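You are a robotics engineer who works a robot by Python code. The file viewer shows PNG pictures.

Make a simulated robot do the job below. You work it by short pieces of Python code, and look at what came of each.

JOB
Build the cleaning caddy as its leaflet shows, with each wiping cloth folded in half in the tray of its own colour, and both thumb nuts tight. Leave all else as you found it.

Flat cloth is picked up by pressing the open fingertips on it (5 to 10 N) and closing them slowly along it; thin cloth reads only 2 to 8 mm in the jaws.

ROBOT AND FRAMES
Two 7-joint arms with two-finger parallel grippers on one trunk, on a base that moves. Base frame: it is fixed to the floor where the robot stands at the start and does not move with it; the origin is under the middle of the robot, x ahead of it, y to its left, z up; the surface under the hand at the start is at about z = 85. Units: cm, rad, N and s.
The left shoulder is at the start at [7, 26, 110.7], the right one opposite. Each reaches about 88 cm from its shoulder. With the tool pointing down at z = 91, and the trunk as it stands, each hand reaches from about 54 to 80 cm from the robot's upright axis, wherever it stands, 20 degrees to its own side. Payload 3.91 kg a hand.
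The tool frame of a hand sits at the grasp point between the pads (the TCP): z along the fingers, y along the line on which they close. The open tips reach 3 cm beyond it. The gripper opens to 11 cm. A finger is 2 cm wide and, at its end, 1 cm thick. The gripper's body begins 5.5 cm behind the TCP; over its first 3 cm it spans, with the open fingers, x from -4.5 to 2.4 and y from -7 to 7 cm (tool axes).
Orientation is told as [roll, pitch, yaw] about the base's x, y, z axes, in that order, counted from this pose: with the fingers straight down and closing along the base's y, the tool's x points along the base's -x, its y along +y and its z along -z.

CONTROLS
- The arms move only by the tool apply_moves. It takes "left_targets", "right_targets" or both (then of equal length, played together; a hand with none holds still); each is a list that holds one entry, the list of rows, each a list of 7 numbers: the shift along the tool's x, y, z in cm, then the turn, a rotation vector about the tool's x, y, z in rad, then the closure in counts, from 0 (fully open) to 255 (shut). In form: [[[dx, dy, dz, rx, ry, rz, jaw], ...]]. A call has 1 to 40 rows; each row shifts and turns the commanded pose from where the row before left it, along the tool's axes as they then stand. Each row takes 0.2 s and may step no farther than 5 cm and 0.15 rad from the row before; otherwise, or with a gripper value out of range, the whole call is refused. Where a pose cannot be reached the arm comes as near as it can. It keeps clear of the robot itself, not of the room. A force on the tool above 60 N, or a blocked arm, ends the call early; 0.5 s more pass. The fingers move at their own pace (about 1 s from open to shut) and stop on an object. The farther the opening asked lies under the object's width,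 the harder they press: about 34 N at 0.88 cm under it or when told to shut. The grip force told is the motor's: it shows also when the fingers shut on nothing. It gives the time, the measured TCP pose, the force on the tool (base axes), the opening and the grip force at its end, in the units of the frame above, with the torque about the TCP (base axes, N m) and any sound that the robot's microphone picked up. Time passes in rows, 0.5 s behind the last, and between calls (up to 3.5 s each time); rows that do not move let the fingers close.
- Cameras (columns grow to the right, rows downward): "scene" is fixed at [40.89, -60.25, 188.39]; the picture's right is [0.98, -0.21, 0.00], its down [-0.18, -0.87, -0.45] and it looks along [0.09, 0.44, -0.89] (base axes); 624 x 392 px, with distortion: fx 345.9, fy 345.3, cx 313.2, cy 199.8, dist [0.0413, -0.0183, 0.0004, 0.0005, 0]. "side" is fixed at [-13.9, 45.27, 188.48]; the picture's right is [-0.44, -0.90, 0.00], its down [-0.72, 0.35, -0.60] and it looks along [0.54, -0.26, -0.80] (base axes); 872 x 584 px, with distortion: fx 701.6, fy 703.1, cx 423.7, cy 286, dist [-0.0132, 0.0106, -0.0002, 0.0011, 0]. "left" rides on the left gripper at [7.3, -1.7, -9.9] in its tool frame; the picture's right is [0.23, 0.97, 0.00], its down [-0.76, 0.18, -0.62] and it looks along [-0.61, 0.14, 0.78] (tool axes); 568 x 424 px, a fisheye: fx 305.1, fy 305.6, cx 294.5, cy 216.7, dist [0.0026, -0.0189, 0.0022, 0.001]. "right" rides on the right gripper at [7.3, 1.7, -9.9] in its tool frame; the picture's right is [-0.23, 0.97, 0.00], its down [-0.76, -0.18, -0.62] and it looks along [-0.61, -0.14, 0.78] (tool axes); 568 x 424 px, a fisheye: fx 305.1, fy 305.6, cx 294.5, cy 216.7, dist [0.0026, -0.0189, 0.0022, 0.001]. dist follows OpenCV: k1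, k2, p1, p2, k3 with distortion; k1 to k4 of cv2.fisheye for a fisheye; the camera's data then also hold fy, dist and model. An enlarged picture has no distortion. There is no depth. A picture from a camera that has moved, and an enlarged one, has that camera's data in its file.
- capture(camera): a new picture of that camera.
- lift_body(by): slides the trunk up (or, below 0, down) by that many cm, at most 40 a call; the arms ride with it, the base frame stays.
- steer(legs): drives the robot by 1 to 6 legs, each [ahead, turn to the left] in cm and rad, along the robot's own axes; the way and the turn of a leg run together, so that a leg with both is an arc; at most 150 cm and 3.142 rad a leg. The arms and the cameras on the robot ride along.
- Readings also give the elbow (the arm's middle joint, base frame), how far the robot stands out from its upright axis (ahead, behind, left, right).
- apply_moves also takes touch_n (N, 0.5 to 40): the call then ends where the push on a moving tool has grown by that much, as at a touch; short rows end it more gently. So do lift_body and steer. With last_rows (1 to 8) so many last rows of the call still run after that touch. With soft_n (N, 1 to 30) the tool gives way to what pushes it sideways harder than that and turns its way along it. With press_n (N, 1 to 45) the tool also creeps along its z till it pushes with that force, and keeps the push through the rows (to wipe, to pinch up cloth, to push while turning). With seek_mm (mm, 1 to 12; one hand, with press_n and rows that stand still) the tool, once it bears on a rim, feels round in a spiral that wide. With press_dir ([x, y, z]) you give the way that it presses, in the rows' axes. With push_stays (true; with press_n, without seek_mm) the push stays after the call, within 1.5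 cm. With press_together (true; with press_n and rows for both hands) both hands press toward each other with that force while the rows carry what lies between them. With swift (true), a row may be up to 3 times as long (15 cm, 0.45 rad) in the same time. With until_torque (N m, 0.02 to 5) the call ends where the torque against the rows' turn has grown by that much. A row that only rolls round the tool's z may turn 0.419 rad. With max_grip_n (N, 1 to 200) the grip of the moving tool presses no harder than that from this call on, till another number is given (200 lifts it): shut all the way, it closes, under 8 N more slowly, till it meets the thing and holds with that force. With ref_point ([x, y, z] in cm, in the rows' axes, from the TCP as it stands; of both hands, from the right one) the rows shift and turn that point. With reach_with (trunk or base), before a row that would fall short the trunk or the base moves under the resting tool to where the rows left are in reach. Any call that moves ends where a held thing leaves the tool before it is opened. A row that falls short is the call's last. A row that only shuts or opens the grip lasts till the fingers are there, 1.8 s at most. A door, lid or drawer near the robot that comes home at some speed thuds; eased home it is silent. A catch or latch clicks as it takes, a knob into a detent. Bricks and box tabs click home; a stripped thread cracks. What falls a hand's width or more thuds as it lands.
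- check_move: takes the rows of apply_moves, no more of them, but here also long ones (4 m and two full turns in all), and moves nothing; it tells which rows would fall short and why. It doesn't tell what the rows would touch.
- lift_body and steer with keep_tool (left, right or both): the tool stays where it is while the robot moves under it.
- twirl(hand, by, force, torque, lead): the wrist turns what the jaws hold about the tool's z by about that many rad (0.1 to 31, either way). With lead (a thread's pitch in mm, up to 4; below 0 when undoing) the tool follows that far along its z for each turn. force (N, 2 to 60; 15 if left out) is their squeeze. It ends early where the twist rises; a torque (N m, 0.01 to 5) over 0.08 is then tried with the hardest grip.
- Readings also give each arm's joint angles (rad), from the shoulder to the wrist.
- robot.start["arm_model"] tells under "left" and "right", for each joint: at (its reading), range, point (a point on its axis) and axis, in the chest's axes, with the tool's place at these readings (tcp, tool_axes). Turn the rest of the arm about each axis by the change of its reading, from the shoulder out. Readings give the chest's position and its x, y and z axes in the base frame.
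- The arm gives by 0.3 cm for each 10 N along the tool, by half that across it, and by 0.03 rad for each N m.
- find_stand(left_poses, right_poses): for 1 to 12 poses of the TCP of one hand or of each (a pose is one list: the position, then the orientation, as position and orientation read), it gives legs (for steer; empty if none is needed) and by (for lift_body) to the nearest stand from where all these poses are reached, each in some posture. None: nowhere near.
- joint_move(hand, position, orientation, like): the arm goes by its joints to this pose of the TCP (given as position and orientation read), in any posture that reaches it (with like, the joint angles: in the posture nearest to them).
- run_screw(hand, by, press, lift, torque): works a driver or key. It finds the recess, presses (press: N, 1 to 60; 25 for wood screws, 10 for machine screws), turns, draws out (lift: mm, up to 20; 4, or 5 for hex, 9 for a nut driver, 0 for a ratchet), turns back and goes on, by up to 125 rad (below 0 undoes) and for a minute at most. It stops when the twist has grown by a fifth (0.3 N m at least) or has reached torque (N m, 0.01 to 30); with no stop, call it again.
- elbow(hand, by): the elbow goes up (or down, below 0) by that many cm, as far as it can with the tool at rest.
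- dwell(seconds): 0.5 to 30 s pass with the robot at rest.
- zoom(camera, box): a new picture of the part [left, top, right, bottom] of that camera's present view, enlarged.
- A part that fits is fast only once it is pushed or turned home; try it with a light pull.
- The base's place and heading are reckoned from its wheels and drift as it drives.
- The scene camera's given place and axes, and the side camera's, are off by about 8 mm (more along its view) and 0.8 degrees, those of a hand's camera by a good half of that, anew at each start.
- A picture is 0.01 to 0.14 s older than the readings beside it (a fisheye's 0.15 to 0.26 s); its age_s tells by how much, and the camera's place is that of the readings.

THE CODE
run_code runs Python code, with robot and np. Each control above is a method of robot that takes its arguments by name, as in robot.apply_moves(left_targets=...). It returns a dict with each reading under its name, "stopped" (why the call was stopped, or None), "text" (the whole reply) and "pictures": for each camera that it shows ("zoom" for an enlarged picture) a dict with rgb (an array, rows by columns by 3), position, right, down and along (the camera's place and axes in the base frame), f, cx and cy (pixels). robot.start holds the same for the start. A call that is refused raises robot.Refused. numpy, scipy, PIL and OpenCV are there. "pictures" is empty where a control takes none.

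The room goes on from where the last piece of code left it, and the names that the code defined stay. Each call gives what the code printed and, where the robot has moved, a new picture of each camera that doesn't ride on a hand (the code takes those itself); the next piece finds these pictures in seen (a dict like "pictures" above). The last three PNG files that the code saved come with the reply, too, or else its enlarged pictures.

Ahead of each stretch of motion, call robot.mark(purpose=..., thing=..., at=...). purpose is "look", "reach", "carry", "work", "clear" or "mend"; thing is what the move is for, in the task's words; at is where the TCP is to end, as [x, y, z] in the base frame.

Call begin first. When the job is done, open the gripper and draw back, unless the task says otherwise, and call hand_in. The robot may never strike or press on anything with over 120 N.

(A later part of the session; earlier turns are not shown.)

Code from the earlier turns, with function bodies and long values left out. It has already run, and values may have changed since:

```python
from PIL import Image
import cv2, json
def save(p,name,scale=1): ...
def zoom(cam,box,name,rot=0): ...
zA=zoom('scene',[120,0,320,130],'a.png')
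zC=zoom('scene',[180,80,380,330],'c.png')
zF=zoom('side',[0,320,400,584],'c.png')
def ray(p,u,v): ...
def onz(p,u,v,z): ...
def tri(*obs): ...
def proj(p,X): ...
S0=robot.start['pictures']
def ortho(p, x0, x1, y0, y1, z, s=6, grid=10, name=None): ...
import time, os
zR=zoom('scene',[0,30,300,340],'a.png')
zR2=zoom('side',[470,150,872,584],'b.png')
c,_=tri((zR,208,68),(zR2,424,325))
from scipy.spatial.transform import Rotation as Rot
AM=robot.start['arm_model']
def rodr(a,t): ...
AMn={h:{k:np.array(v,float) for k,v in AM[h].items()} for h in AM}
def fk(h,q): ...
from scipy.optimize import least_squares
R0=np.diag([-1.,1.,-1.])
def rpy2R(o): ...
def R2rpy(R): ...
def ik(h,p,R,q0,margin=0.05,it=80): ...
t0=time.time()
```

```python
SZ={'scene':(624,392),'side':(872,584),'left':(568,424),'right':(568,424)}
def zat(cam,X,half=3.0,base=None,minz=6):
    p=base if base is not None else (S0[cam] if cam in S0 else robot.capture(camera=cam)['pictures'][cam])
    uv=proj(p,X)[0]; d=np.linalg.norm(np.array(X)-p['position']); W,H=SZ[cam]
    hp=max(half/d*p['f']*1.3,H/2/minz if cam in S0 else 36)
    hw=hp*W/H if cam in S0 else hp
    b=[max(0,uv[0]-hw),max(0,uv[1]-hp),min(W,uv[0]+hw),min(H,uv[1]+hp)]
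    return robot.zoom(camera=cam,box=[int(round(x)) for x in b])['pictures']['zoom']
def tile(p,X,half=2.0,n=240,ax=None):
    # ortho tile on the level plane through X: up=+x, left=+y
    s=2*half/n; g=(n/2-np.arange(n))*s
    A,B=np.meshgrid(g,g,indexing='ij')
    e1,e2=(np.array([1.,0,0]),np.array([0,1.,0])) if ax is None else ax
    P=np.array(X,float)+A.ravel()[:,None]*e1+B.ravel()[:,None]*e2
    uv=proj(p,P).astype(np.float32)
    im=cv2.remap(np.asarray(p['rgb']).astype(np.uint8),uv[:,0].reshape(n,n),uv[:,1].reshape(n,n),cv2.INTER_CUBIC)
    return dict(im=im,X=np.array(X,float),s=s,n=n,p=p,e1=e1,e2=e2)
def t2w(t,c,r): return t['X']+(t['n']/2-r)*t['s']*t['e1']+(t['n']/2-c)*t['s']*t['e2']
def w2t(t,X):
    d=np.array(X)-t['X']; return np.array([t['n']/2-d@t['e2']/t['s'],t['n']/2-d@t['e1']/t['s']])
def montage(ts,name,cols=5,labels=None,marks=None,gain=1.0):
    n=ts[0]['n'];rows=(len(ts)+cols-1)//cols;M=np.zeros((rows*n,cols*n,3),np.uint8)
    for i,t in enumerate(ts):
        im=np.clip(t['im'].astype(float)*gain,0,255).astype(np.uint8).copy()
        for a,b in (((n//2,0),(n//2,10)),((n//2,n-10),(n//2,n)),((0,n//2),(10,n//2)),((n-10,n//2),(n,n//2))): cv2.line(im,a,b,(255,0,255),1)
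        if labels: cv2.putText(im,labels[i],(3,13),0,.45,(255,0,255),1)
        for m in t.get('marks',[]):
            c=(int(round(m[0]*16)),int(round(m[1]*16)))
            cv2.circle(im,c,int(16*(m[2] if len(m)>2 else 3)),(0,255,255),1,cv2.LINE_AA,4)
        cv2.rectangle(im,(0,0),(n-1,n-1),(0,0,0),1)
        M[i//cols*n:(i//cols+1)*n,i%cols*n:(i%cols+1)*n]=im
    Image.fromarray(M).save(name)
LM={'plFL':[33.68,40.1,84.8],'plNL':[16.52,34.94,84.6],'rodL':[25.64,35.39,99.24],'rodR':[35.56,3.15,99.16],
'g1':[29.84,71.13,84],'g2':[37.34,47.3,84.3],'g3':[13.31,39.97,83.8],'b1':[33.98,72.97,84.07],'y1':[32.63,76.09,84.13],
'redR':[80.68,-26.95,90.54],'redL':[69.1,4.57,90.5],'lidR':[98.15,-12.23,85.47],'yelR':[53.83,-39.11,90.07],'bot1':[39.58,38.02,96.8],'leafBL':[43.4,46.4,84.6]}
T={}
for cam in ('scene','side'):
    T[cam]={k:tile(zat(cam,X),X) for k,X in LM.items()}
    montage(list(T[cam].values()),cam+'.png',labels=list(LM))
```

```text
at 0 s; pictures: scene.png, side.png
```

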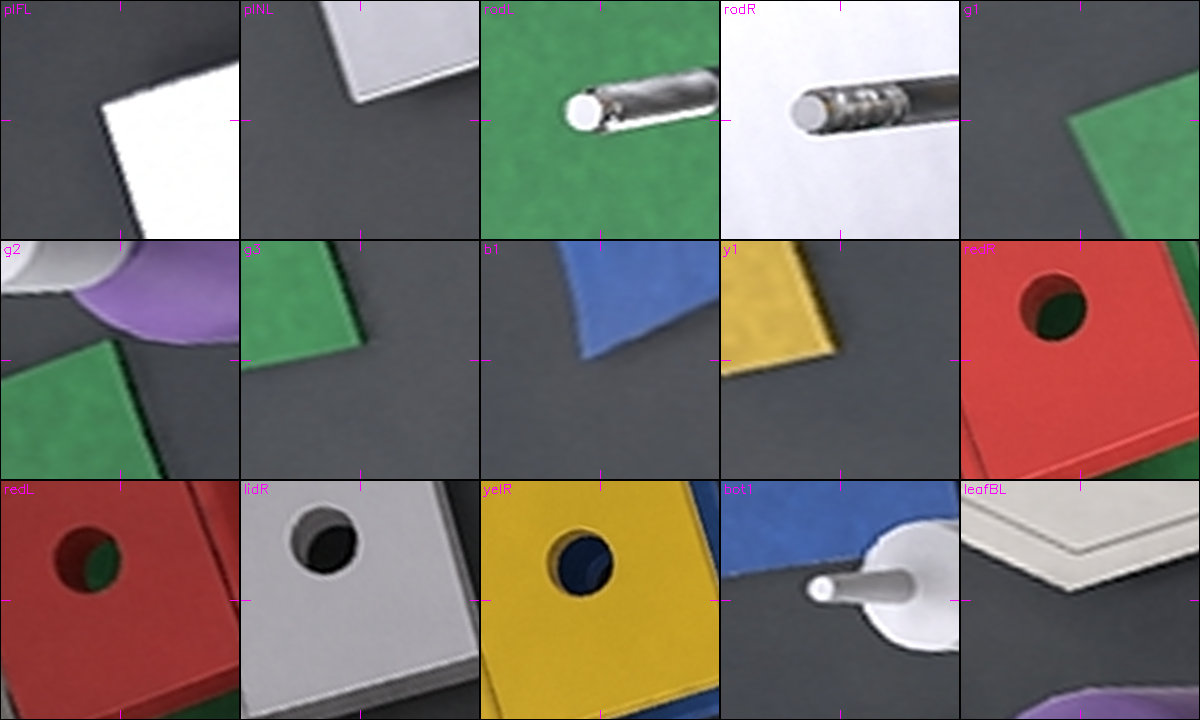

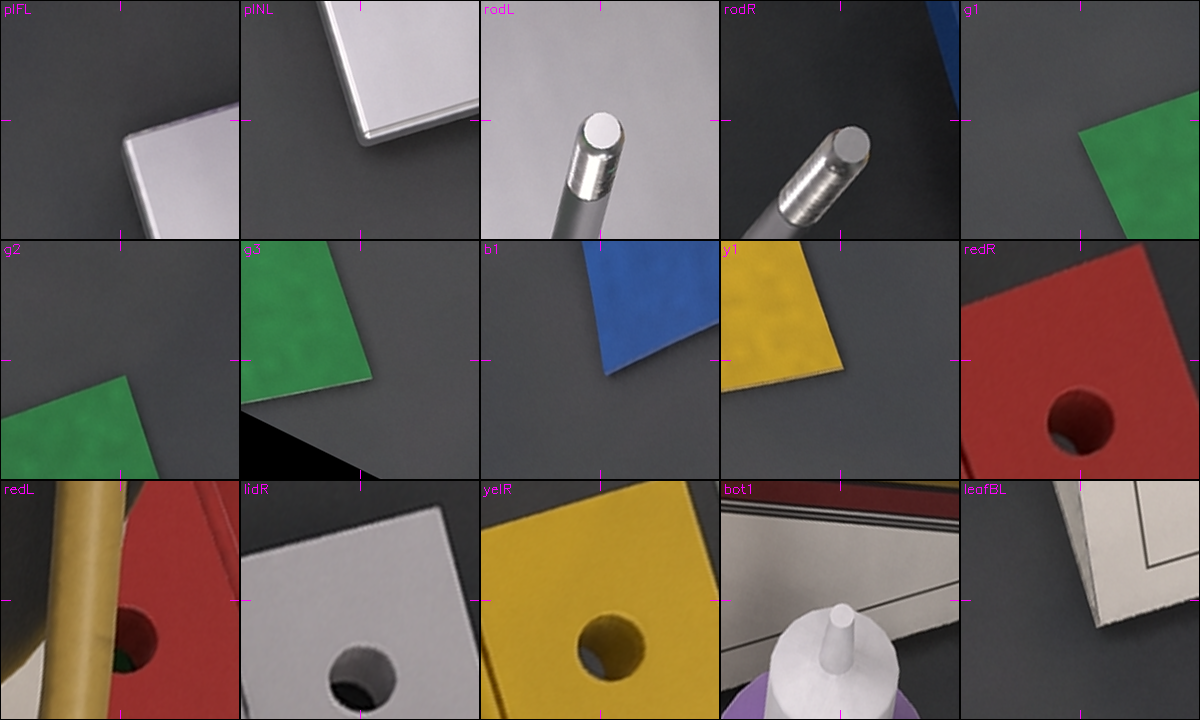

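```python
OBS=[]  # (cam, name, origin, dir) in told frames
def addobs(cam,name,t,c,r):
    W=t2w(t,c,r);o=np.array(t['p']['position']);d=W-o;OBS.append((cam,name,o,d/np.linalg.norm(d)))
def addm(cam,tiles,pts,cols=5):
    keys=list(tiles)
    for k,(c,r) in pts.items():
        i=keys.index(k);n=tiles[k]['n'];addobs(cam,k,tiles[k],c-i%cols*n,r-i//cols*n)
addm('scene',T['scene'],{'plFL':(102,105),'plNL':(357,100),'rodL':(583.5,112),'rodR':(808,111),'g1':(1069,120),'g2':(111,339),'g3':(360,344),'b1':(584,357),'y1':(833,351),'redR':(1053,307.5),'redL':(87,560),'lidR':(324,540.5),'yelR':(580,563),'bot1':(820,589),'leafBL':(1070,591)})
addm('side',T['side'],{'plFL':(124,139),'plNL':(366,136),'rodL':(602.5,130.5),'rodR':(851,144.5),'g1':(1079,133),'g2':(126,376),'g3':(372,378),'b1':(606,374),'y1':(843,368),'redR':(1081,422.5),'redL':(124.5,640),'lidR':(362.5,679),'yelR':(611.5,647),'bot1':(842,616),'leafBL':(1100,627)})
LM2={'nut1':onz(zC,348.5,359,85.8),'yelR':LM['yelR'],'redR':LM['redR'],'redL':LM['redL'],'yelL':[43.2,-6.85,90.5]}
cr=robot.capture(camera='right')['pictures']['right'];cl=robot.capture(camera='left')['pictures']['left']
ts={}
for k in ('nut1','yelR','redR','redL'): ts['R'+k]=tile(zat('right',LM2[k],base=cr),LM2[k])
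ts['Snut1']=tile(zat('scene',LM2['nut1']),LM2['nut1'])
ts['DyelL']=tile(zat('side',LM2['yelL']),LM2['yelL'])
ts['LredR']=tile(zat('left',LM['redR'],base=cl),LM['redR'])
zl=zoom('left',[330,0,568,170],'x.png')
for k in ('g2','plFL','bot1','leafBL'): ts['L'+k]=tile(zl,LM[k])
montage(list(ts.values()),'a.png',labels=list(ts))
zf1=zat('side',[51.4,-28.3,111],half=7);save(zf1,'b.png')
zf2=zat('scene',[51.4,-28.3,111],half=5);zf3=zat('scene',[59.9,22.7,113],half=7)
Image.fromarray(np.vstack([zf2['rgb'],zf3['rgb']]).astype(np.uint8)).resize((936,int((zf2['rgb'].shape[0]+zf3['rgb'].shape[0])*1.5))).save('c.png')
print(zf2['rgb'].shape,zf3['rgb'].shape)
for z,c in ((zf1,[51.41,-28.34,111.47]),(zf2,[51.41,-28.34,111.47]),(zf3,[59.89,22.67,113.69])):
    print([proj(z,np.array(c)+[dx,dy,-3])[0] for dx in(-1,1) for dy in (-5.5,5.5)])
```

```text
(388, 624, 3) (388, 624, 3)
[array([584.25, 324.9 ]), array([280.21, 436.63]), array([542.17, 284.92]), array([239.87, 394.64])]
[array([319.43, 345.42]), array([261.53, 106.68]), array([367.3 , 335.79]), array([306.92,  98.08])]
[array([316.7, 311. ]), array([272.34, 160.27]), array([355.38, 304.99]), array([309.39, 154.77])]
at 0 s; pictures: a.png, b.png, c.png
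```

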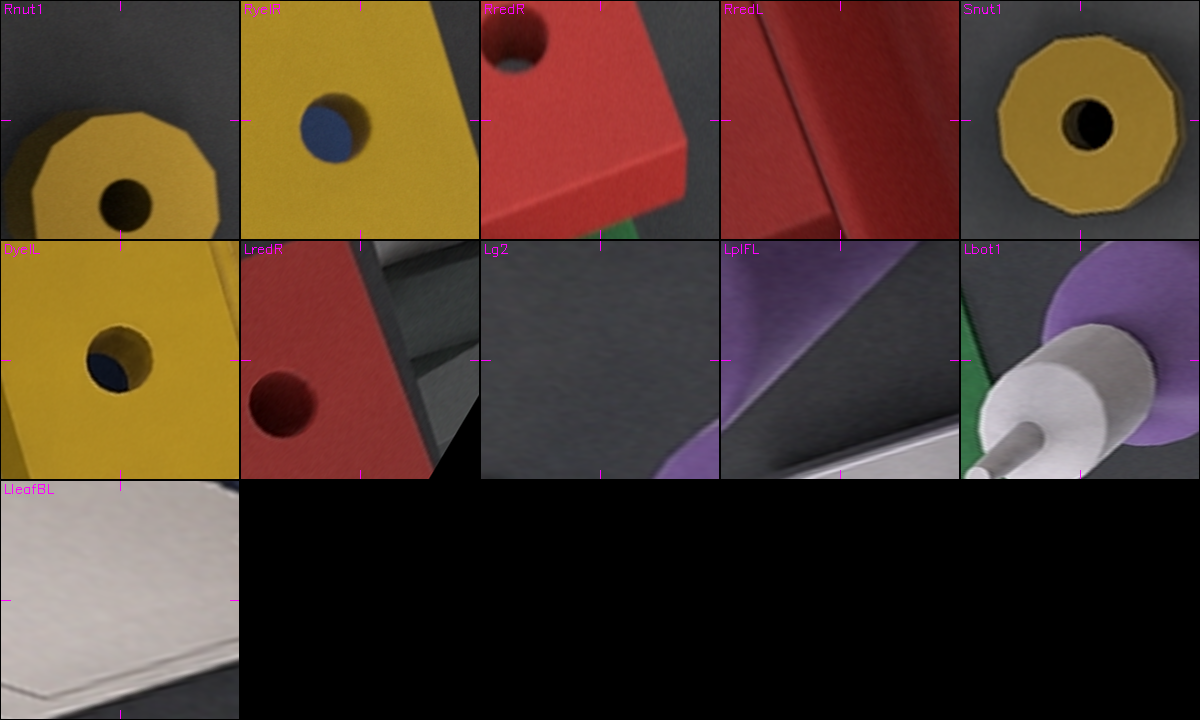

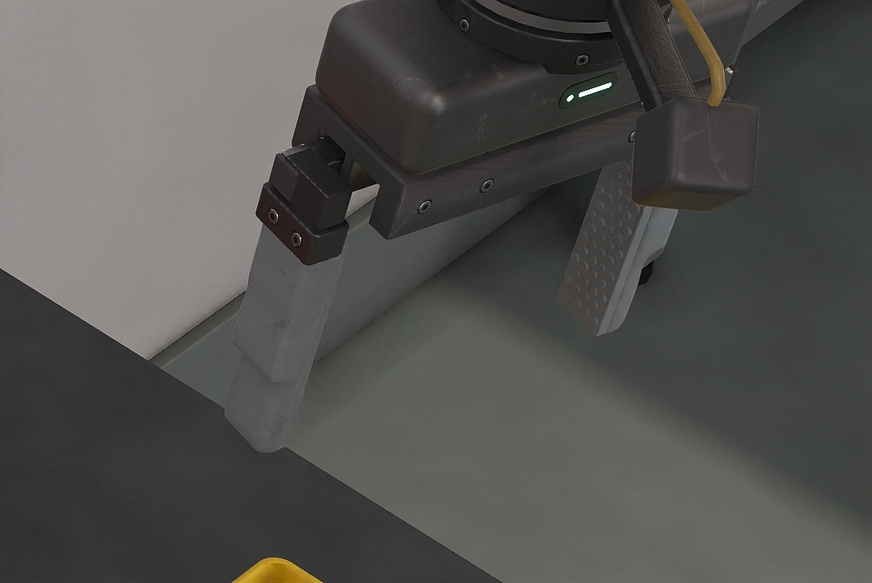

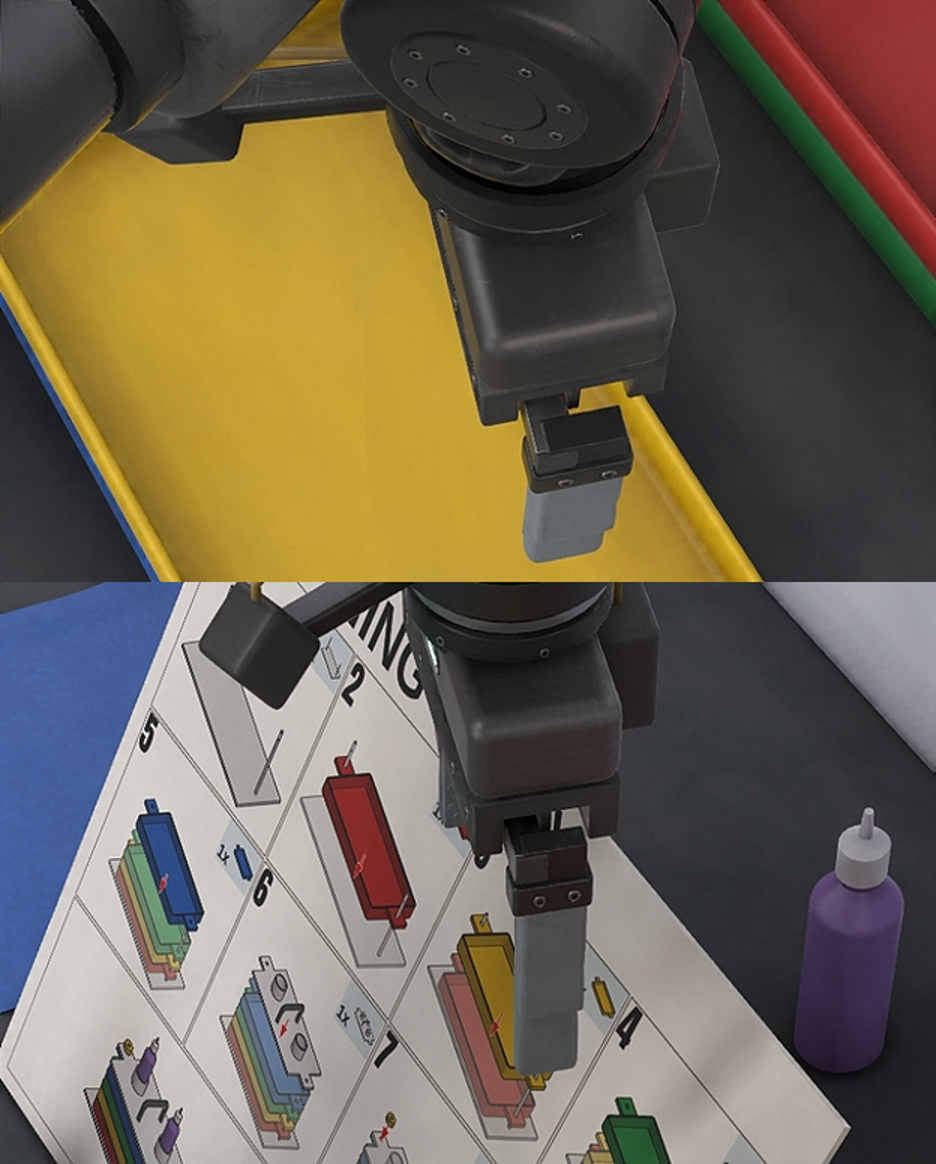

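```python
addm('right',ts,{'Rnut1':(125.5,205),'RyelR':(335.5,128),'RredR':(514,38.5)})
addm('scene',ts,{'Snut1':(1087.5,124.5)});addm('side',ts,{'DyelL':(120,359)});addm('left',ts,{'LredR':(283,404)})
OBS=[(c,(n[1:] if n in ts else n),o,d) for c,n,o,d in OBS]
ts2={}
for k in ('g2','plFL','bot1','leafBL'):
    X=np.array(LM[k])+[-1.7,1.5,0]; ts2[k]=tile(zl,X,half=3)
ts2['redL']=tile(zat('right',np.array(LM['redL'])+[1,2,0],base=cr),np.array(LM['redL'])+[1,2,0],half=3)
LM['b2']=onz(zF,559,267,84.3);LM['b3']=onz(zF,391,46,84.3);LM['y2']=onz(zF,32,273,84.3)
ts2['b2']=tile(zl,LM['b2']+[-1.7,1.5,0],half=3);ts2['Db2']=tile(zat('side',LM['b2']),LM['b2'])
montage(list(ts2.values()),'a.png',labels=list(ts2))
zhl=zoom('left',[40,90,520,380],'b.png');zhr=zoom('right',[70,90,560,380],'c.png')
def tool2w(h,P,r=robot.start):
    return np.array(r[h+'_position'])+rpy2R(r[h+'_orientation'])@np.array(P,float)
for h,z in(('left',zhl),('right',zhr)):
    print(h,[proj(z,tool2w(h,[x,y,3]))[0] for y in(-5.5,5.5) for x in (1,-1)])
```

```text
left [array([222.26, 184.22]), array([222.49, 215.24]), array([403.89, 223.24]), array([390.32, 248.27])]
right [array([154.26, 225.18]), array([167.17, 248.96]), array([327.06, 188.43]), array([326.89, 217.84])]
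at 0 s; pictures: a.png, b.png, c.png
```

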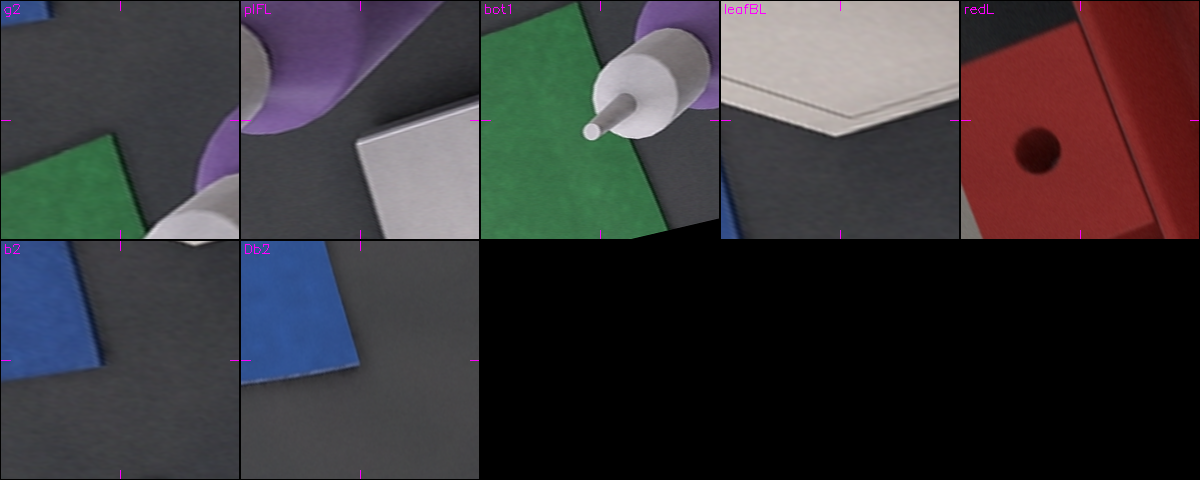

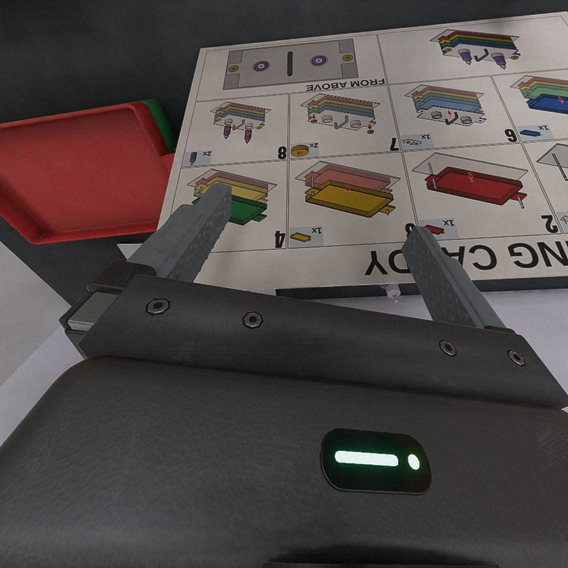

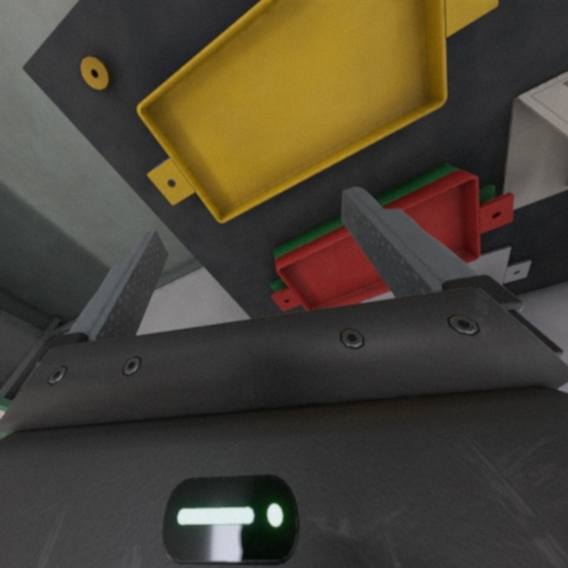

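```python
addm('left',ts2,{'g2':(110,135),'plFL':(358,144),'bot1':(592,132),'leafBL':(836,136),'b2':(100,365)})
addm('right',ts2,{'redL':(1037.5,150.5)});addm('side',ts2,{'Db2':(359,364)})
OBS=[(c,('b2' if n=='Db2' else n),o,d) for c,n,o,d in OBS]
ROBS=[]
def addr(cam,h,feat,p,u,v,sig=0.04): o,d=ray(p,u,v);ROBS.append((cam,h,feat,o,d,sig))
addr('side','right',('fs',-1,1),zf1,273,216);addr('side','right',('fs',1,1),zf1,296,240)
addr('scene','right',('fs',1,-1),zf2,566/1.5,483/1.5);addr('scene','right',('fs',-1,-1),zf2,610/1.5,474/1.5)
addr('scene','left',('fs',1,-1),zf3,540/1.5,318/1.5);addr('scene','left',('fs',-1,-1),zf3,574/1.5,314/1.5)
addr('side','right',('b1',1),zf1,424.5,206);addr('side','right',('b2',1),zf1,487,185.5)
for f,uv in zip((('b1',-1),('b2',-1),('b2',1),('b1',1)),((157.5,306.5),(253,320),(448,348),(516,357.5))): addr('left','left',f,zhl,*uv)
for f,uv in zip((('b1',-1),('b2',-1),('b2',1),('b1',1)),((57.5,375),(132.5,366),(352,339),(463,324.5))): addr('right','right',f,zhr,*uv)
addr('side','right',('p',1,-5.5,3),zf1,597,337,.12);addr('side','right',('p',-1,-5.5,3),zf1,556,298,.12)
addr('scene','right',('p',0,-6.3,3),zf2,565/1.5,558/1.5,.12);addr('scene','left',('p',0,-6.3,3),zf3,547/1.5,493/1.5,.12)
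addr('left','left',('p',1,-5.5,3),zhl,230,184,.1);addr('left','left',('p',1,5.5,3),zhl,411,223,.1)
addr('right','right',('p',1,-5.5,3),zhr,156,230,.1);addr('right','right',('p',1,5.5,3),zhr,342,189,.1)
names=sorted(set(n for _,n,_,_ in OBS));cams=['scene','side','left','right']
X0={n:np.array({**LM,**LM2}[n],float) for n in names}
def unpack(x):
    C={c:(x[6*i:6*i+3],x[6*i+3:6*i+6]) for i,c in enumerate(cams)}
    L={n:x[24+3*i:27+3*i] for i,n in enumerate(names)}
    return C,L,x[24+3*len(names):]
def res(x):
    C,L,g=unpack(x);r=[]
    Rm={c:Rot.from_rotvec(C[c][1]).as_matrix() for c in cams}
    for c in cams: r+=list(C[c][0]/(0.6 if c in S0 else 0.3))+list(C[c][1]/(0.009 if c in S0 else 0.005))
    for c,n,o,d in OBS: r+=list(np.cross(Rm[c]@d,L[n]-o-C[c][0])/0.04)
    for c,h,f,o,d,sg in ROBS:
        P={'fs':lambda:[f[1]*g[0],f[2]*g[1],g[2]],'b1':lambda:[g[3],f[1]*g[4],g[6]],'b2':lambda:[g[3],f[1]*g[5],g[6]],'p':lambda:f[1:]}[f[0]]()
        r+=list(np.cross(Rm[c]@d,tool2w(h,P)-o-C[c][0])/(sg*1.5))
    for grp,s in ((['g1','g2','g3','b1','y1','b2'],.06),(['plFL','plNL'],.04),(['rodL','rodR'],.02),(['redR','redL','yelR','yelL'],.02)):
        r+=[(L[n][2]-L[grp[0]][2])/s for n in grp[1:]]
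    D=np.linalg.norm(L['rodL']-L['rodR'])
    r+=[(np.linalg.norm(L['redL']-L['redR'])-D)/.03,(np.linalg.norm(L['yelL']-L['yelR'])-D)/.03]
    r+=list((g-np.array([.5,7,-4.5,2,5,3,-6]))/2)
    return np.array(r)
x0=np.r_[np.zeros(24),np.concatenate([X0[n] for n in names]),[.5,7,-4.5,2,5,3,-6]]
sol=least_squares(res,x0,loss='soft_l1',f_scale=2);C,L,g=unpack(sol.x)
print(sol.cost,len(sol.fun),np.abs(sol.fun).max())
for c in cams: print(c,C[c][0],np.degrees(C[c][1]))
for n in names: print(n,L[n])
print(g,np.linalg.norm(L['rodL']-L['rodR']))
print(np.round(sol.fun[24:24+3*len(OBS)].reshape(-1,3)*0.04,2).std(0), np.linalg.norm(sol.fun[24+3*len(OBS):24+3*len(OBS)+3*len(ROBS)].reshape(-1,3),axis=1))
```

```text
13.144798081374024 244 1.83430154102108
scene [0.33 0.34 0.23] [0.11 0.95 0.14]
side [-0.95 -0.16  0.29] [-0.1  -0.16  0.65]
left [ 0.01 -0.44  0.04] [-0.47 -0.18 -0.19]
right [ 0.25 -0.47 -0.71] [ 0.04  0.63 -0.34]
b1 [32.36 72.83 85.39]
b2 [38.93 48.86 85.39]
bot1 [38.37 38.31 97.79]
g1 [28.22 71.02 85.37]
g2 [36.07 47.42 85.37]
g3 [12.11 39.8  85.37]
leafBL [41.9  46.37 85.73]
lidR [ 97.04 -11.47  85.97]
nut1 [ 40.13 -43.49  86.8 ]
plFL [32.37 40.25 86.04]
plNL [15.39 34.94 86.04]
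redL [68.08  5.17 91.23]
redR [ 79.77 -26.23  91.22]
rodL [ 24.5   35.57 100.46]
rodR [ 34.48   3.58 100.46]
y1 [31.1  75.96 85.37]
yelL [43.02 -6.44 91.22]
yelR [ 52.96 -38.44  91.22]
[ 0.55  7.11 -4.9   2.33  4.61  2.52 -6.49] 33.50336640562228
[0.01 0.01 0.01] [0.22 0.22 0.34 0.22 0.42 0.52 0.15 0.24 0.16 0.3  0.4  0.18 0.09 0.28
 0.12 0.22 0.75 0.75 1.14 1.05 1.13 0.83 0.64 0.55]
at 0 s; pictures: none, as the robot has not moved
```

```python
CAL={c:(C[c][0].copy(),Rot.from_rotvec(C[c][1]).as_matrix()) for c in cams}
GF=g.copy();LW={k:v.copy() for k,v in L.items()}
for h in('left','right'):
    Rt=rpy2R(robot.start[h+'_orientation']);CAL[h]=(Rt.T@CAL[h][0],Rt.T@CAL[h][1]@Rt)
d=LW['rodL']-LW['rodR'];TH=np.arctan2(-d[0],d[1]);print(TH)
def Rz(a): return Rot.from_euler('z',a).as_matrix()
RT=Rz(TH).T      # world -> bench axes (u ahead, v left)
ODO=[np.eye(3),np.zeros(3)]   # told frame -> world
def o2b(X): return RT@(ODO[0]@np.array(X,float)+ODO[1])
def b2o(X): return ODO[0].T@(RT.T@np.array(X,float)-ODO[1])
ST=dict(robot.start)
def cor(p,cam):
    p=dict(p);dt,Rc=CAL[cam]
    if cam in S0: pos=RT@(p['position']+dt);M=RT@Rc
    else:
        Rt=rpy2R(ST[cam+'_orientation']);pos=o2b(p['position']+Rt@dt);M=RT@ODO[0]@Rt@Rc@Rt.T
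    p['position']=pos
    for k in('right','down','along'): p[k]=M@np.array(p[k])
    return p
def cap(cam): return cor(robot.capture(camera=cam)['pictures'][cam],cam)
SB={c:cor(S0[c],c) for c in S0}
def zb(cam,X,half=3.0,base=None):
    return cor(zat(cam,X,half,base=base if base is not None else (SB[cam] if cam in SB else cap(cam))),cam)
def zbox(cam,box): return cor(robot.zoom(camera=cam,box=box)['pictures']['zoom'],cam)
LB={k:RT@v for k,v in LW.items()}
for k,v in LB.items(): print(k,v)
pA=zbox('scene',[120,0,320,130]);pF=zbox('side',[0,320,400,584])
ortho(pA,15,95,20,100,85.37,s=11,grid=5,name='a.png');ortho(pF,15,95,20,100,85.37,s=11,grid=5,name='b.png')
pL=zb('scene',[90,-24,86],half=12);ortho(pL,76,102,-46,-2,85.97,s=26,grid=2,name='c.png');
```

```text
0.30220954716183906
b1 [52.57 59.9  85.39]
b2 [51.7  35.06 85.39]
bot1 [48.03 25.16 97.79]
g1 [48.08 59.4  85.37]
g2 [48.55 34.54 85.37]
g3 [23.41 34.39 85.37]
leafBL [53.8  31.79 85.73]
lidR [ 89.23 -39.83  85.97]
nut1 [ 25.36 -53.46  86.8 ]
plFL [42.88 28.79 86.04]
plNL [25.09 28.77 86.04]
redL [ 66.54 -15.33  91.23]
redR [ 68.34 -48.78  91.22]
rodL [ 33.98  26.66 100.46]
rodR [ 33.98  -6.84 100.46]
y1 [52.3  63.26 85.37]
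yelL [ 39.15 -18.95  91.22]
yelR [ 39.12 -52.46  91.22]
at 0 s; pictures: a.png, b.png, c.png
```

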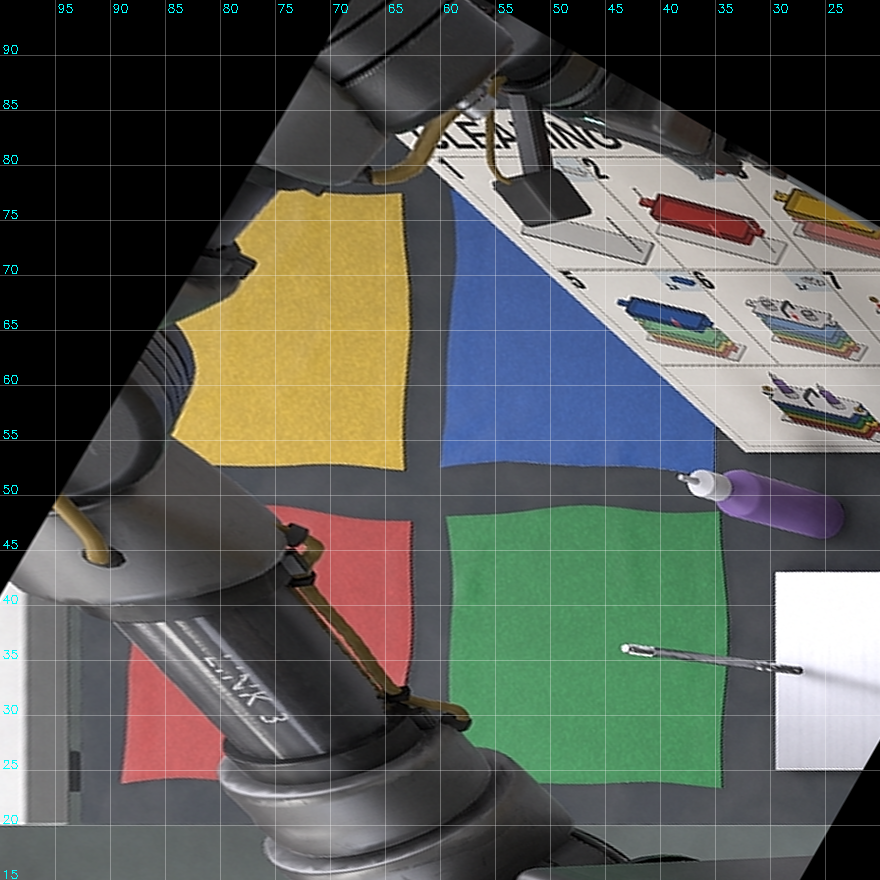

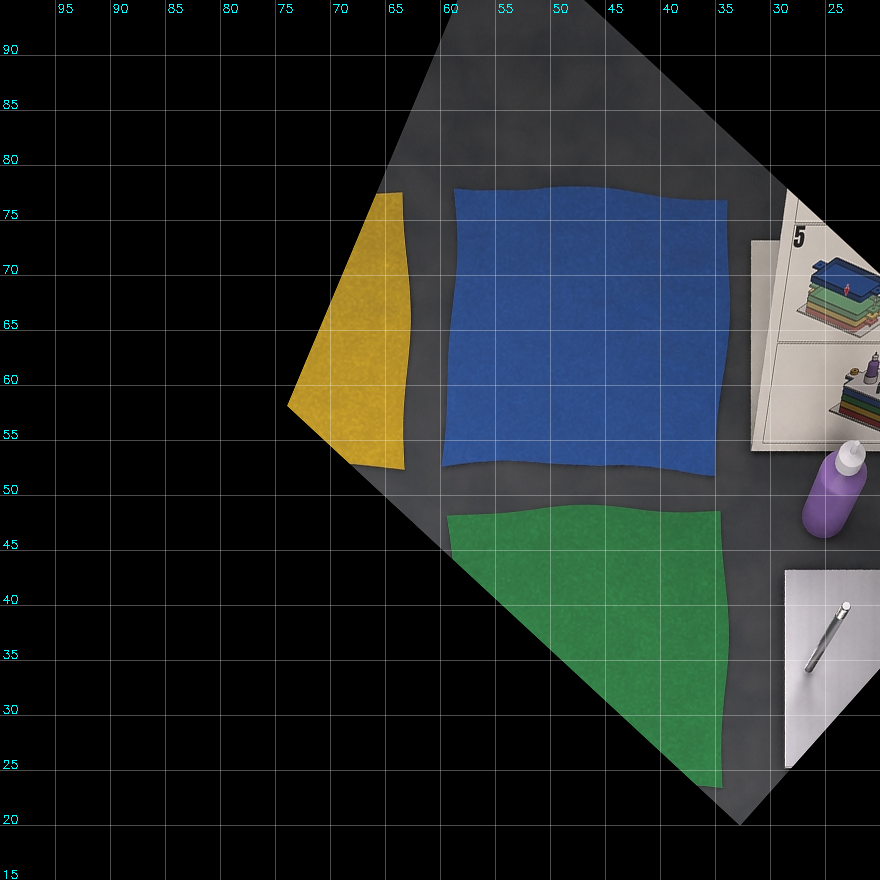

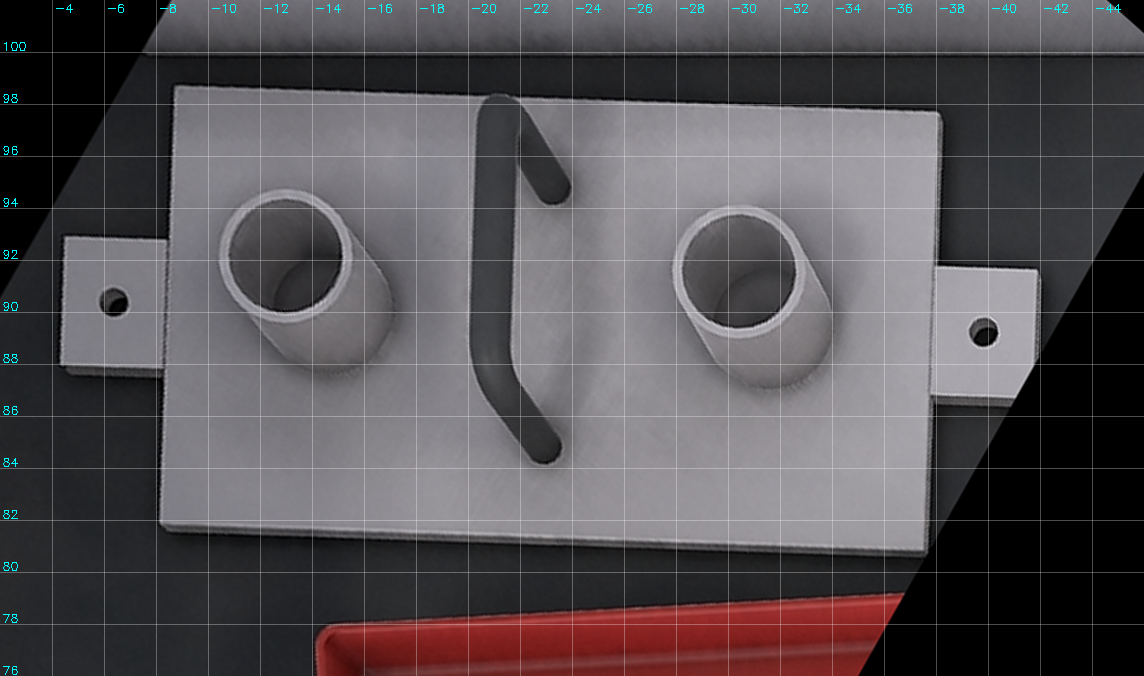

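```python
def onplane(p,uu,vv,ax,val):
    o,d=ray(p,uu,vv);return o+d*(val-o[ax])/d[ax]
pz=zbox('side',[160,170,460,430]);pc=zbox('scene',[255,20,385,150])
tl=onplane(pz,121,209,1,31.79);print('leaflet top-left',tl,'top-right',onplane(pc,433,207,2,tl[2]),'bottom-right',onplane(pz,753,243,2,85.7))
print('bottle2 tip',tri((pz,241,73),(pc,440,103)),'nut2',onz(pc,422,232,86.7))
X=onz(pc,422,232,86.7)
ts={'nut2':tile(zb('scene',X,5),X,half=4,n=400)}
X=np.array([59.2,-32.5,91.22]);ts['redwall']=tile(zb('side',X,5),X,half=4,n=400)
X=np.array([30.9,-35.7,91.22]);ts['yelwall']=tile(zb('side',X,5),X,half=4,n=400)
X=np.array([59.2,-32.5,91.22]);ts['redwallR']=tile(zb('right',X,5),X,half=4,n=400)
X=LB['nut1'];ts['nut1']=tile(zb('right',X,5),X,half=4,n=400)
X=np.array([48.03,25.16,87]);ts['bot1']=tile(zb('side',X,5),X,half=4,n=400)
montage(list(ts.values()),'a.png',cols=3,labels=list(ts))
zoom('scene',[90,0,200,60],'b.png')
p=zbox('side',[380,80,720,340]);ortho(p,26,82,-58,-10,91.22,s=18,grid=2,name='c.png');
```

```text
leaflet top-left [ 68.53  31.79 112.17] top-right [ 68.57 -10.46 112.17] bottom-right [ 53.83 -10.04  85.7 ]
bottle2 tip (array([87.36, 14.63, 97.7 ]), np.float64(0.01618405002027238)) nut2 [80.74  6.29 86.7 ]
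at 0 s; pictures: a.png, b.png, c.png
```

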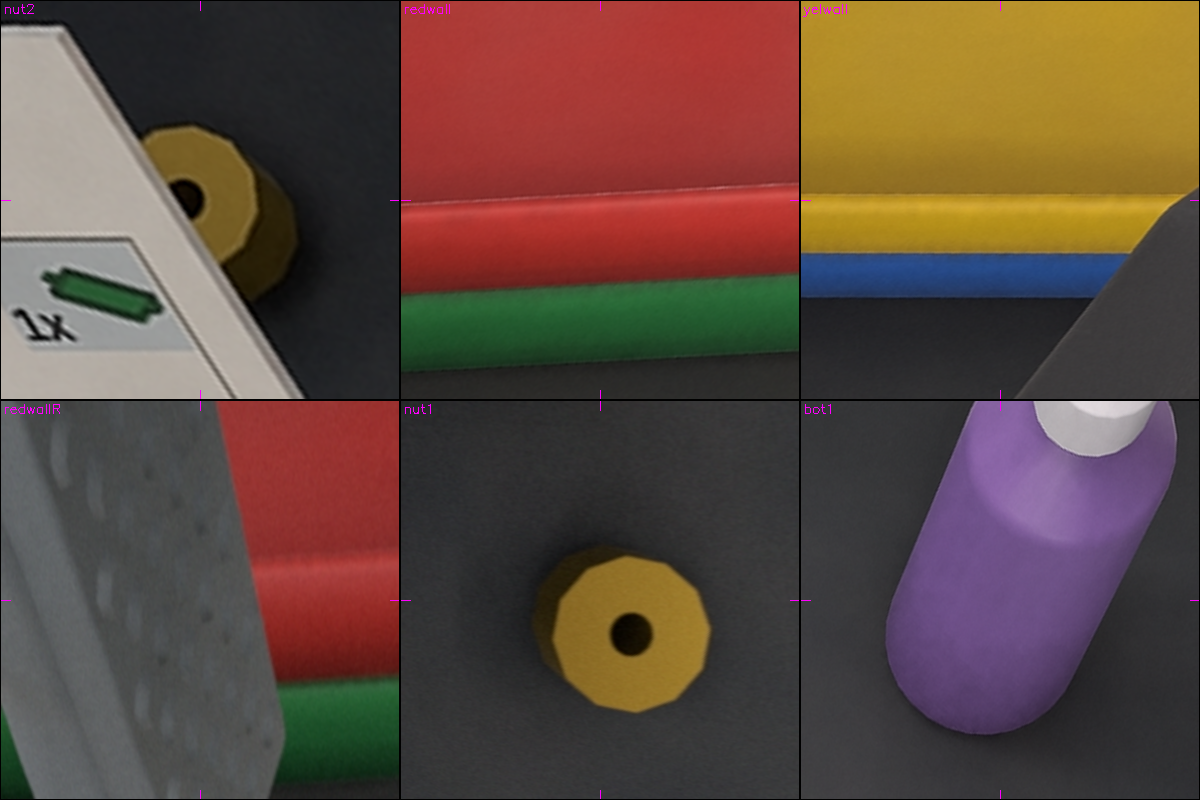

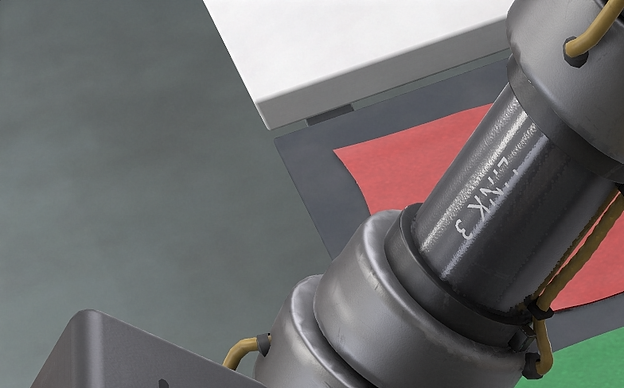

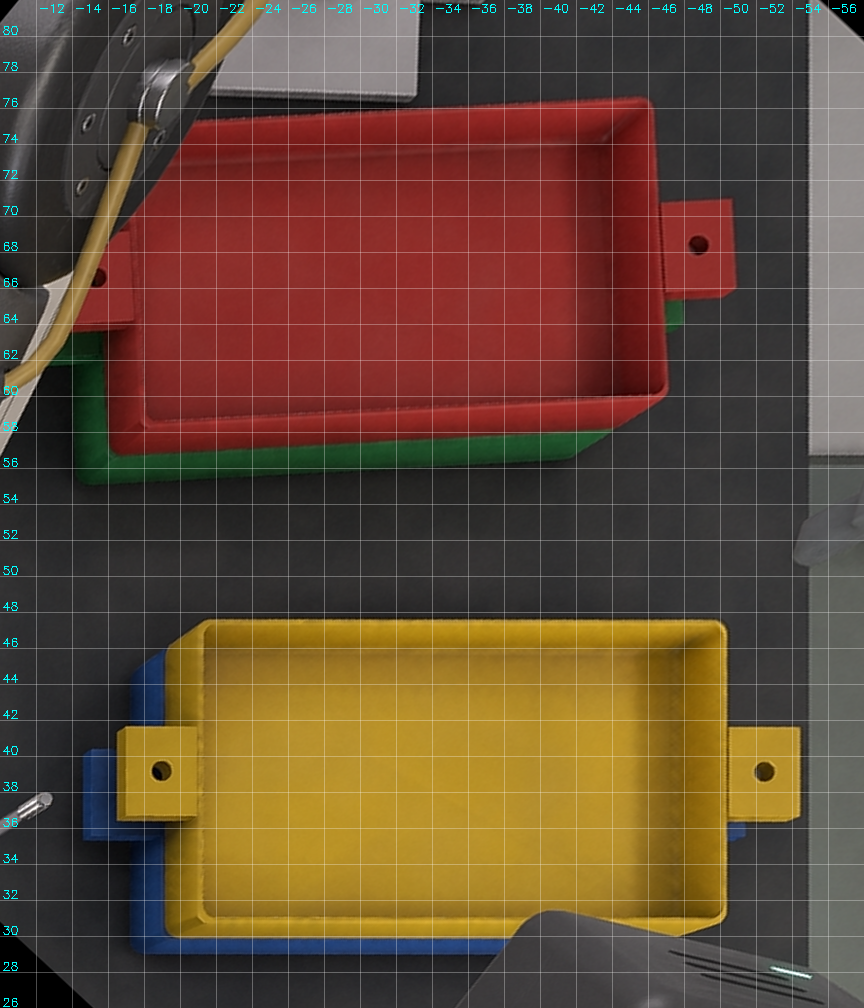

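```python
for c,n,o,d in OBS:
    if c=='right':
        dd=Rot.from_rotvec(C[c][1]).as_matrix()@d;oo=o+C[c][0]
        print(n,o,RT@(oo+dd*(LW[n][2]-oo[2])/dd[2]),LB[n])
raw=zat('right',LB['nut1'],5,base=cap('right'));p=cor(raw,'right')
print({k:v for k,v in raw.items() if k!='rgb'});print({k:v for k,v in p.items() if k!='rgb'}, RT@(raw['position']+C['right'][0]))
print(CAL['right'],C['right'])
ts={}
for hf in(2,5,8):
    for k in('nut1','yelR','redR'): ts[k+str(hf)]=tile(zb('right',LB[k],hf),LB[k],half=2)
montage(list(ts.values()),'a.png',cols=3,labels=list(ts))
```

```text
nut1 [ 44.12 -26.63 121.31] [ 25.37 -53.47  86.8 ] [ 25.36 -53.46  86.8 ]
yelR [ 44.12 -26.63 121.31] [ 39.11 -52.46  91.22] [ 39.12 -52.46  91.22]
redR [ 44.12 -26.63 121.31] [ 68.35 -48.79  91.22] [ 68.34 -48.78  91.22]
redL [ 44.12 -26.63 121.31] [ 66.54 -15.32  91.23] [ 66.54 -15.33  91.23]
{'position': array([ 44.12, -26.63, 121.31]), 'right': array([0.22, 0.97, 0.  ]), 'down': array([ 0.76, -0.18,  0.63]), 'along': array([ 0.61, -0.14, -0.78]), 'f': 681.3, 'cx': 755.6, 'cy': 837.4, 'age_s': 0.227}
{'position': array([ 33.82, -38.93, 122.02]), 'right': array([ 0.5 ,  0.87, -0.  ]), 'down': array([ 0.68, -0.39,  0.62]), 'along': array([ 0.53, -0.31, -0.79]), 'f': 681.3, 'cx': 755.6, 'cy': 837.4, 'age_s': 0.227} [ 34.29 -39.07 120.6 ]
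(array([-0.25, -0.47,  0.71]), array([[ 1.  , -0.01,  0.01],
       [ 0.01,  1.  ,  0.  ],
       [-0.01, -0.  ,  1.  ]])) (array([ 0.25, -0.47, -0.71]), array([ 0.  ,  0.01, -0.01]))
at 0 s; pictures: a.png
```

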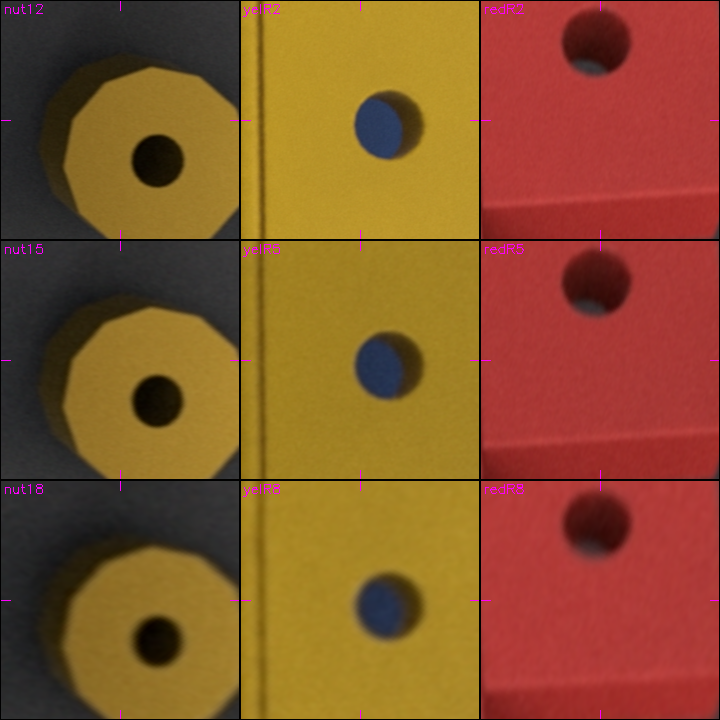

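```python
S0={c:robot.start['pictures'][c] for c in('scene','side')}
sol=least_squares(res,sol.x,loss='soft_l1',f_scale=2);C,L,g=unpack(sol.x)
CAL={c:(C[c][0].copy(),Rot.from_rotvec(C[c][1]).as_matrix()) for c in cams}
GF=g.copy();LW={k:v.copy() for k,v in L.items()}
for h in('left','right'):
    Rt=rpy2R(robot.start[h+'_orientation']);CAL[h]=(Rt.T@CAL[h][0],Rt.T@CAL[h][1]@Rt)
d=LW['rodL']-LW['rodR'];TH=np.arctan2(-d[0],d[1]);RT=Rz(TH).T;LB={k:RT@v for k,v in LW.items()}
SB={c:cor(S0[c],c) for c in S0}
print(sol.cost,TH);[print(c,C[c][0],np.degrees(C[c][1])) for c in cams];[print(k,v) for k,v in LB.items()]
from scipy.ndimage import gaussian_filter1d
def Rx(a): return Rot.from_euler('x',a).as_matrix()
def Ry(a): return Rot.from_euler('y',a).as_matrix()
def s2R(s): return Ry(s[4])@Rx(s[5])@Rz(s[3])@R0       # state: u,v,z,yaw,lean about v,lean about u,opening (bench axes)
YAW={'left':-TH,'right':-TH}; JAW={'left':11.,'right':11.}
def pose(h):
    return o2b(ST[h+'_position']), RT@ODO[0]@rpy2R(ST[h+'_orientation'])
def state(h):
    p,R=pose(h);y,x,z=Rot.from_matrix(R@R0.T).as_euler('YXZ')
    z+=2*np.pi*np.round((YAW[h]-z)/(2*np.pi));return np.r_[p,z,y,x,JAW[h]]
def rob():
    x,y,hd=ST['robot x, y, heading'];p=o2b([x,y,0]);return np.array([p[0],p[1],hd-TH+np.arctan2(ODO[0][1,0],ODO[0][0,0])])
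def traj(W,v=3.5,w=0.13,sig=0.8):
    # W: waypoints (k x 7*hands); v: cm per row (one or per segment)
    W=np.array(W,float);nh=W.shape[1]//7;vs=np.broadcast_to(v,len(W)-1);t=[0]
    for a,b,vv in zip(W[:-1],W[1:],vs):
        d=(b-a).reshape(nh,7);t.append(t[-1]+max(np.linalg.norm(d[:,:3],axis=1).max()/vv,np.linalg.norm(d[:,3:6],axis=1).max()/w,np.abs(d[:,6]).max()/2.2,1e-3))
    pad=1.5*sig;n=max(1,int(np.ceil(t[-1]+2*pad)));t=pad+np.array(t)*max(n-2*pad,1e-3)/t[-1]
    tt=np.arange(-50,n*10+51)/10;D=np.stack([np.interp(tt,t,W[:,i]) for i in range(W.shape[1])],1)
    if sig>0: D=gaussian_filter1d(D,sig*10,axis=0,mode='nearest')
    D=D[50:-50:10].copy();D[0]=W[0];D[-1]=W[-1];return D
def rows(D):
    out=[]
    for a,b in zip(D[:-1],D[1:]):
        Ra,Rb=s2R(a),s2R(b);out.append([float(x) for x in np.r_[Ra.T@(b[:3]-a[:3]),Rot.from_matrix(Ra.T@Rb).as_rotvec()]]+[int(round(np.clip(255*(1-b[6]/11),0,255)))])
    return out
def wp(prev,u=None,v=None,z=None,yaw=None,pit=None,rol=None,jaw=None):
    s=np.array(prev,float)
    for i,x in enumerate((u,v,z,yaw,pit,rol,jaw)):
        if x is not None: s[i]=x
    return s
def chain(h,lst):
    W=[state(h)]
    for d in lst: W.append(wp(W[-1],**d))
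    return np.array(W)
def upd(r):
    ST.update({k:v for k,v in r.items() if k not in('pictures','text')})
def show(r=None):
    if r is not None and r.get('stopped'): print('STOPPED:',r['stopped'])
    for h in('left','right'): print(h,np.array2string(state(h),precision=3),'w',ST[h+'_gripper_width'],'F',ST[h+'_force'],'T',ST[h+'_wrist_torque'],'grip',ST[h+'_finger_force'],'q',ST[h+'_joint angles'],'el',o2b(ST[h+'_elbow']))
    print('t',ST['time'],'robot',np.array2string(rob(),precision=3),'chest z',ST['chest position'][2],{k:v for k,v in (r or {}).items() if k not in robot.start and k!='pictures'})
def plan(left=None,right=None,v=3.5,w=0.13,sig=0.8):
    if left is not None and right is not None and len(left)==len(right):
        D=traj(np.hstack([chain('left',left),chain('right',right)]),v,w,sig);return {'left':D[:,:7],'right':D[:,7:]}
    P={h:traj(chain(h,l),v,w,sig) for h,l in(('left',left),('right',right)) if l is not None}
    n=max(len(x) for x in P.values());return {h:np.vstack([x]+[x[-1:]]*(n-len(x))) for h,x in P.items()}
def check(P):
    n=len(next(iter(P.values())));idx=np.unique(np.round(np.linspace(0,n-1,min(n,41))).astype(int))
    r=robot.check_move(**{h+'_targets':[rows(D[idx])] for h,D in P.items()});print(n-1,'rows:',r['text']);return r
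def run(P,quiet=False,**kw):
    n=len(next(iter(P.values())))-1;k=int(np.ceil(n/40));cuts=np.round(np.linspace(0,n,k+1)).astype(int)
    for a,b in zip(cuts[:-1],cuts[1:]):
        r=robot.apply_moves(**{h+'_targets':[rows(D[a:b+1])] for h,D in P.items()},**kw);upd(r)
        for h,D in P.items(): YAW[h]=D[b][3];JAW[h]=D[b][6]
        if r['stopped']: break
    if not quiet: show(r)
    return r
def mark(purpose,thing,at): robot.mark(purpose=purpose,thing=thing,at=[round(float(x),1) for x in b2o(np.array(at,float)[:3])])
show()
# test poses relative to the chest (emulating stand and lift)
def emu(s,stand,lift):
    r=rob();s=np.array(s,float);M=Rz(r[2]-stand[2]);p=M@np.r_[s[:2]-stand[:2],0]+np.r_[r[:2],0];p[2]=s[2]-(110.74+lift)+ST['chest position'][2]
    R=M@s2R(s);y,x,z=Rot.from_matrix(R@R0.T).as_euler('YXZ');z+=2*np.pi*np.round((s[3]+r[2]-stand[2]-z)/(2*np.pi));return np.r_[p,z,y,x,s[6]]
def trial(stand,lift,left=None,right=None):
    stand=np.array(stand,float)
    P={h:np.array([state(h)]+[emu(s,stand,lift) for s in l]) for h,l in(('left',left),('right',right)) if l is not None}
    return check(P)
H=np.pi/2
r=trial([-15,7,0],15,right=[[35,-20,125,2,0,0,3],[26,-10,110,3*H,0,0,3],[25.8,9.9,106,3*H,0,0,3],[25.8,9.9,89.5,3*H,0,0,3]])
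print(r.keys())
```

```text
18.996847730699468 0.30242993310317384
scene [0.34 0.34 0.26] [0.11 0.95 0.15]
side [-0.98 -0.17  0.31] [-0.1  -0.17  0.66]
left [-0.   -0.44  0.08] [-0.46 -0.19 -0.18]
right [ 0.22 -0.46 -0.67] [ 0.02  0.59 -0.32]
b1 [52.56 59.89 85.43]
b2 [51.69 35.05 85.43]
bot1 [48.02 25.15 97.82]
g1 [48.07 59.39 85.41]
g2 [48.54 34.52 85.41]
g3 [23.4  34.38 85.4 ]
leafBL [53.79 31.78 85.77]
lidR [ 89.21 -39.84  86.01]
nut1 [ 25.36 -53.47  86.84]
plFL [42.87 28.78 86.08]
plNL [25.09 28.76 86.07]
redL [ 66.52 -15.34  91.27]
redR [ 68.34 -48.79  91.26]
rodL [ 33.97  26.65 100.5 ]
rodR [ 33.97  -6.85 100.5 ]
y1 [52.29 63.25 85.41]
yelL [ 39.14 -18.96  91.26]
yelR [ 39.11 -52.46  91.26]
left [ 63.924   3.803 113.69   -0.302   0.001  -0.002  11.   ] w 11.0 F [0.0, 0.0, 0.0] T [0.0, 0.0, 0.0] grip 0.0 q [2.372, 0.124, -2.421, 1.1, -1.403, 1.009, 2.272] el [ 41.96  16.97 136.3 ]
right [ 40.636 -42.366 111.47   -0.3    -0.003   0.001  11.   ] w 11.0 F [0.0, 0.0, 0.0] T [0.0, 0.0, 0.0] grip 0.0 q [2.524, 0.454, -2.307, 1.665, -1.29, 0.799, 2.573] el [ 15.59 -47.39 138.1 ]
t 0.0 robot [-0.213  0.056 -0.304] chest z 110.74 {}
4 rows: every row is in reach
dict_keys(['stopped', 'text', 'every row is in reach', 'pictures'])
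at 0 s; pictures: scene, side
```

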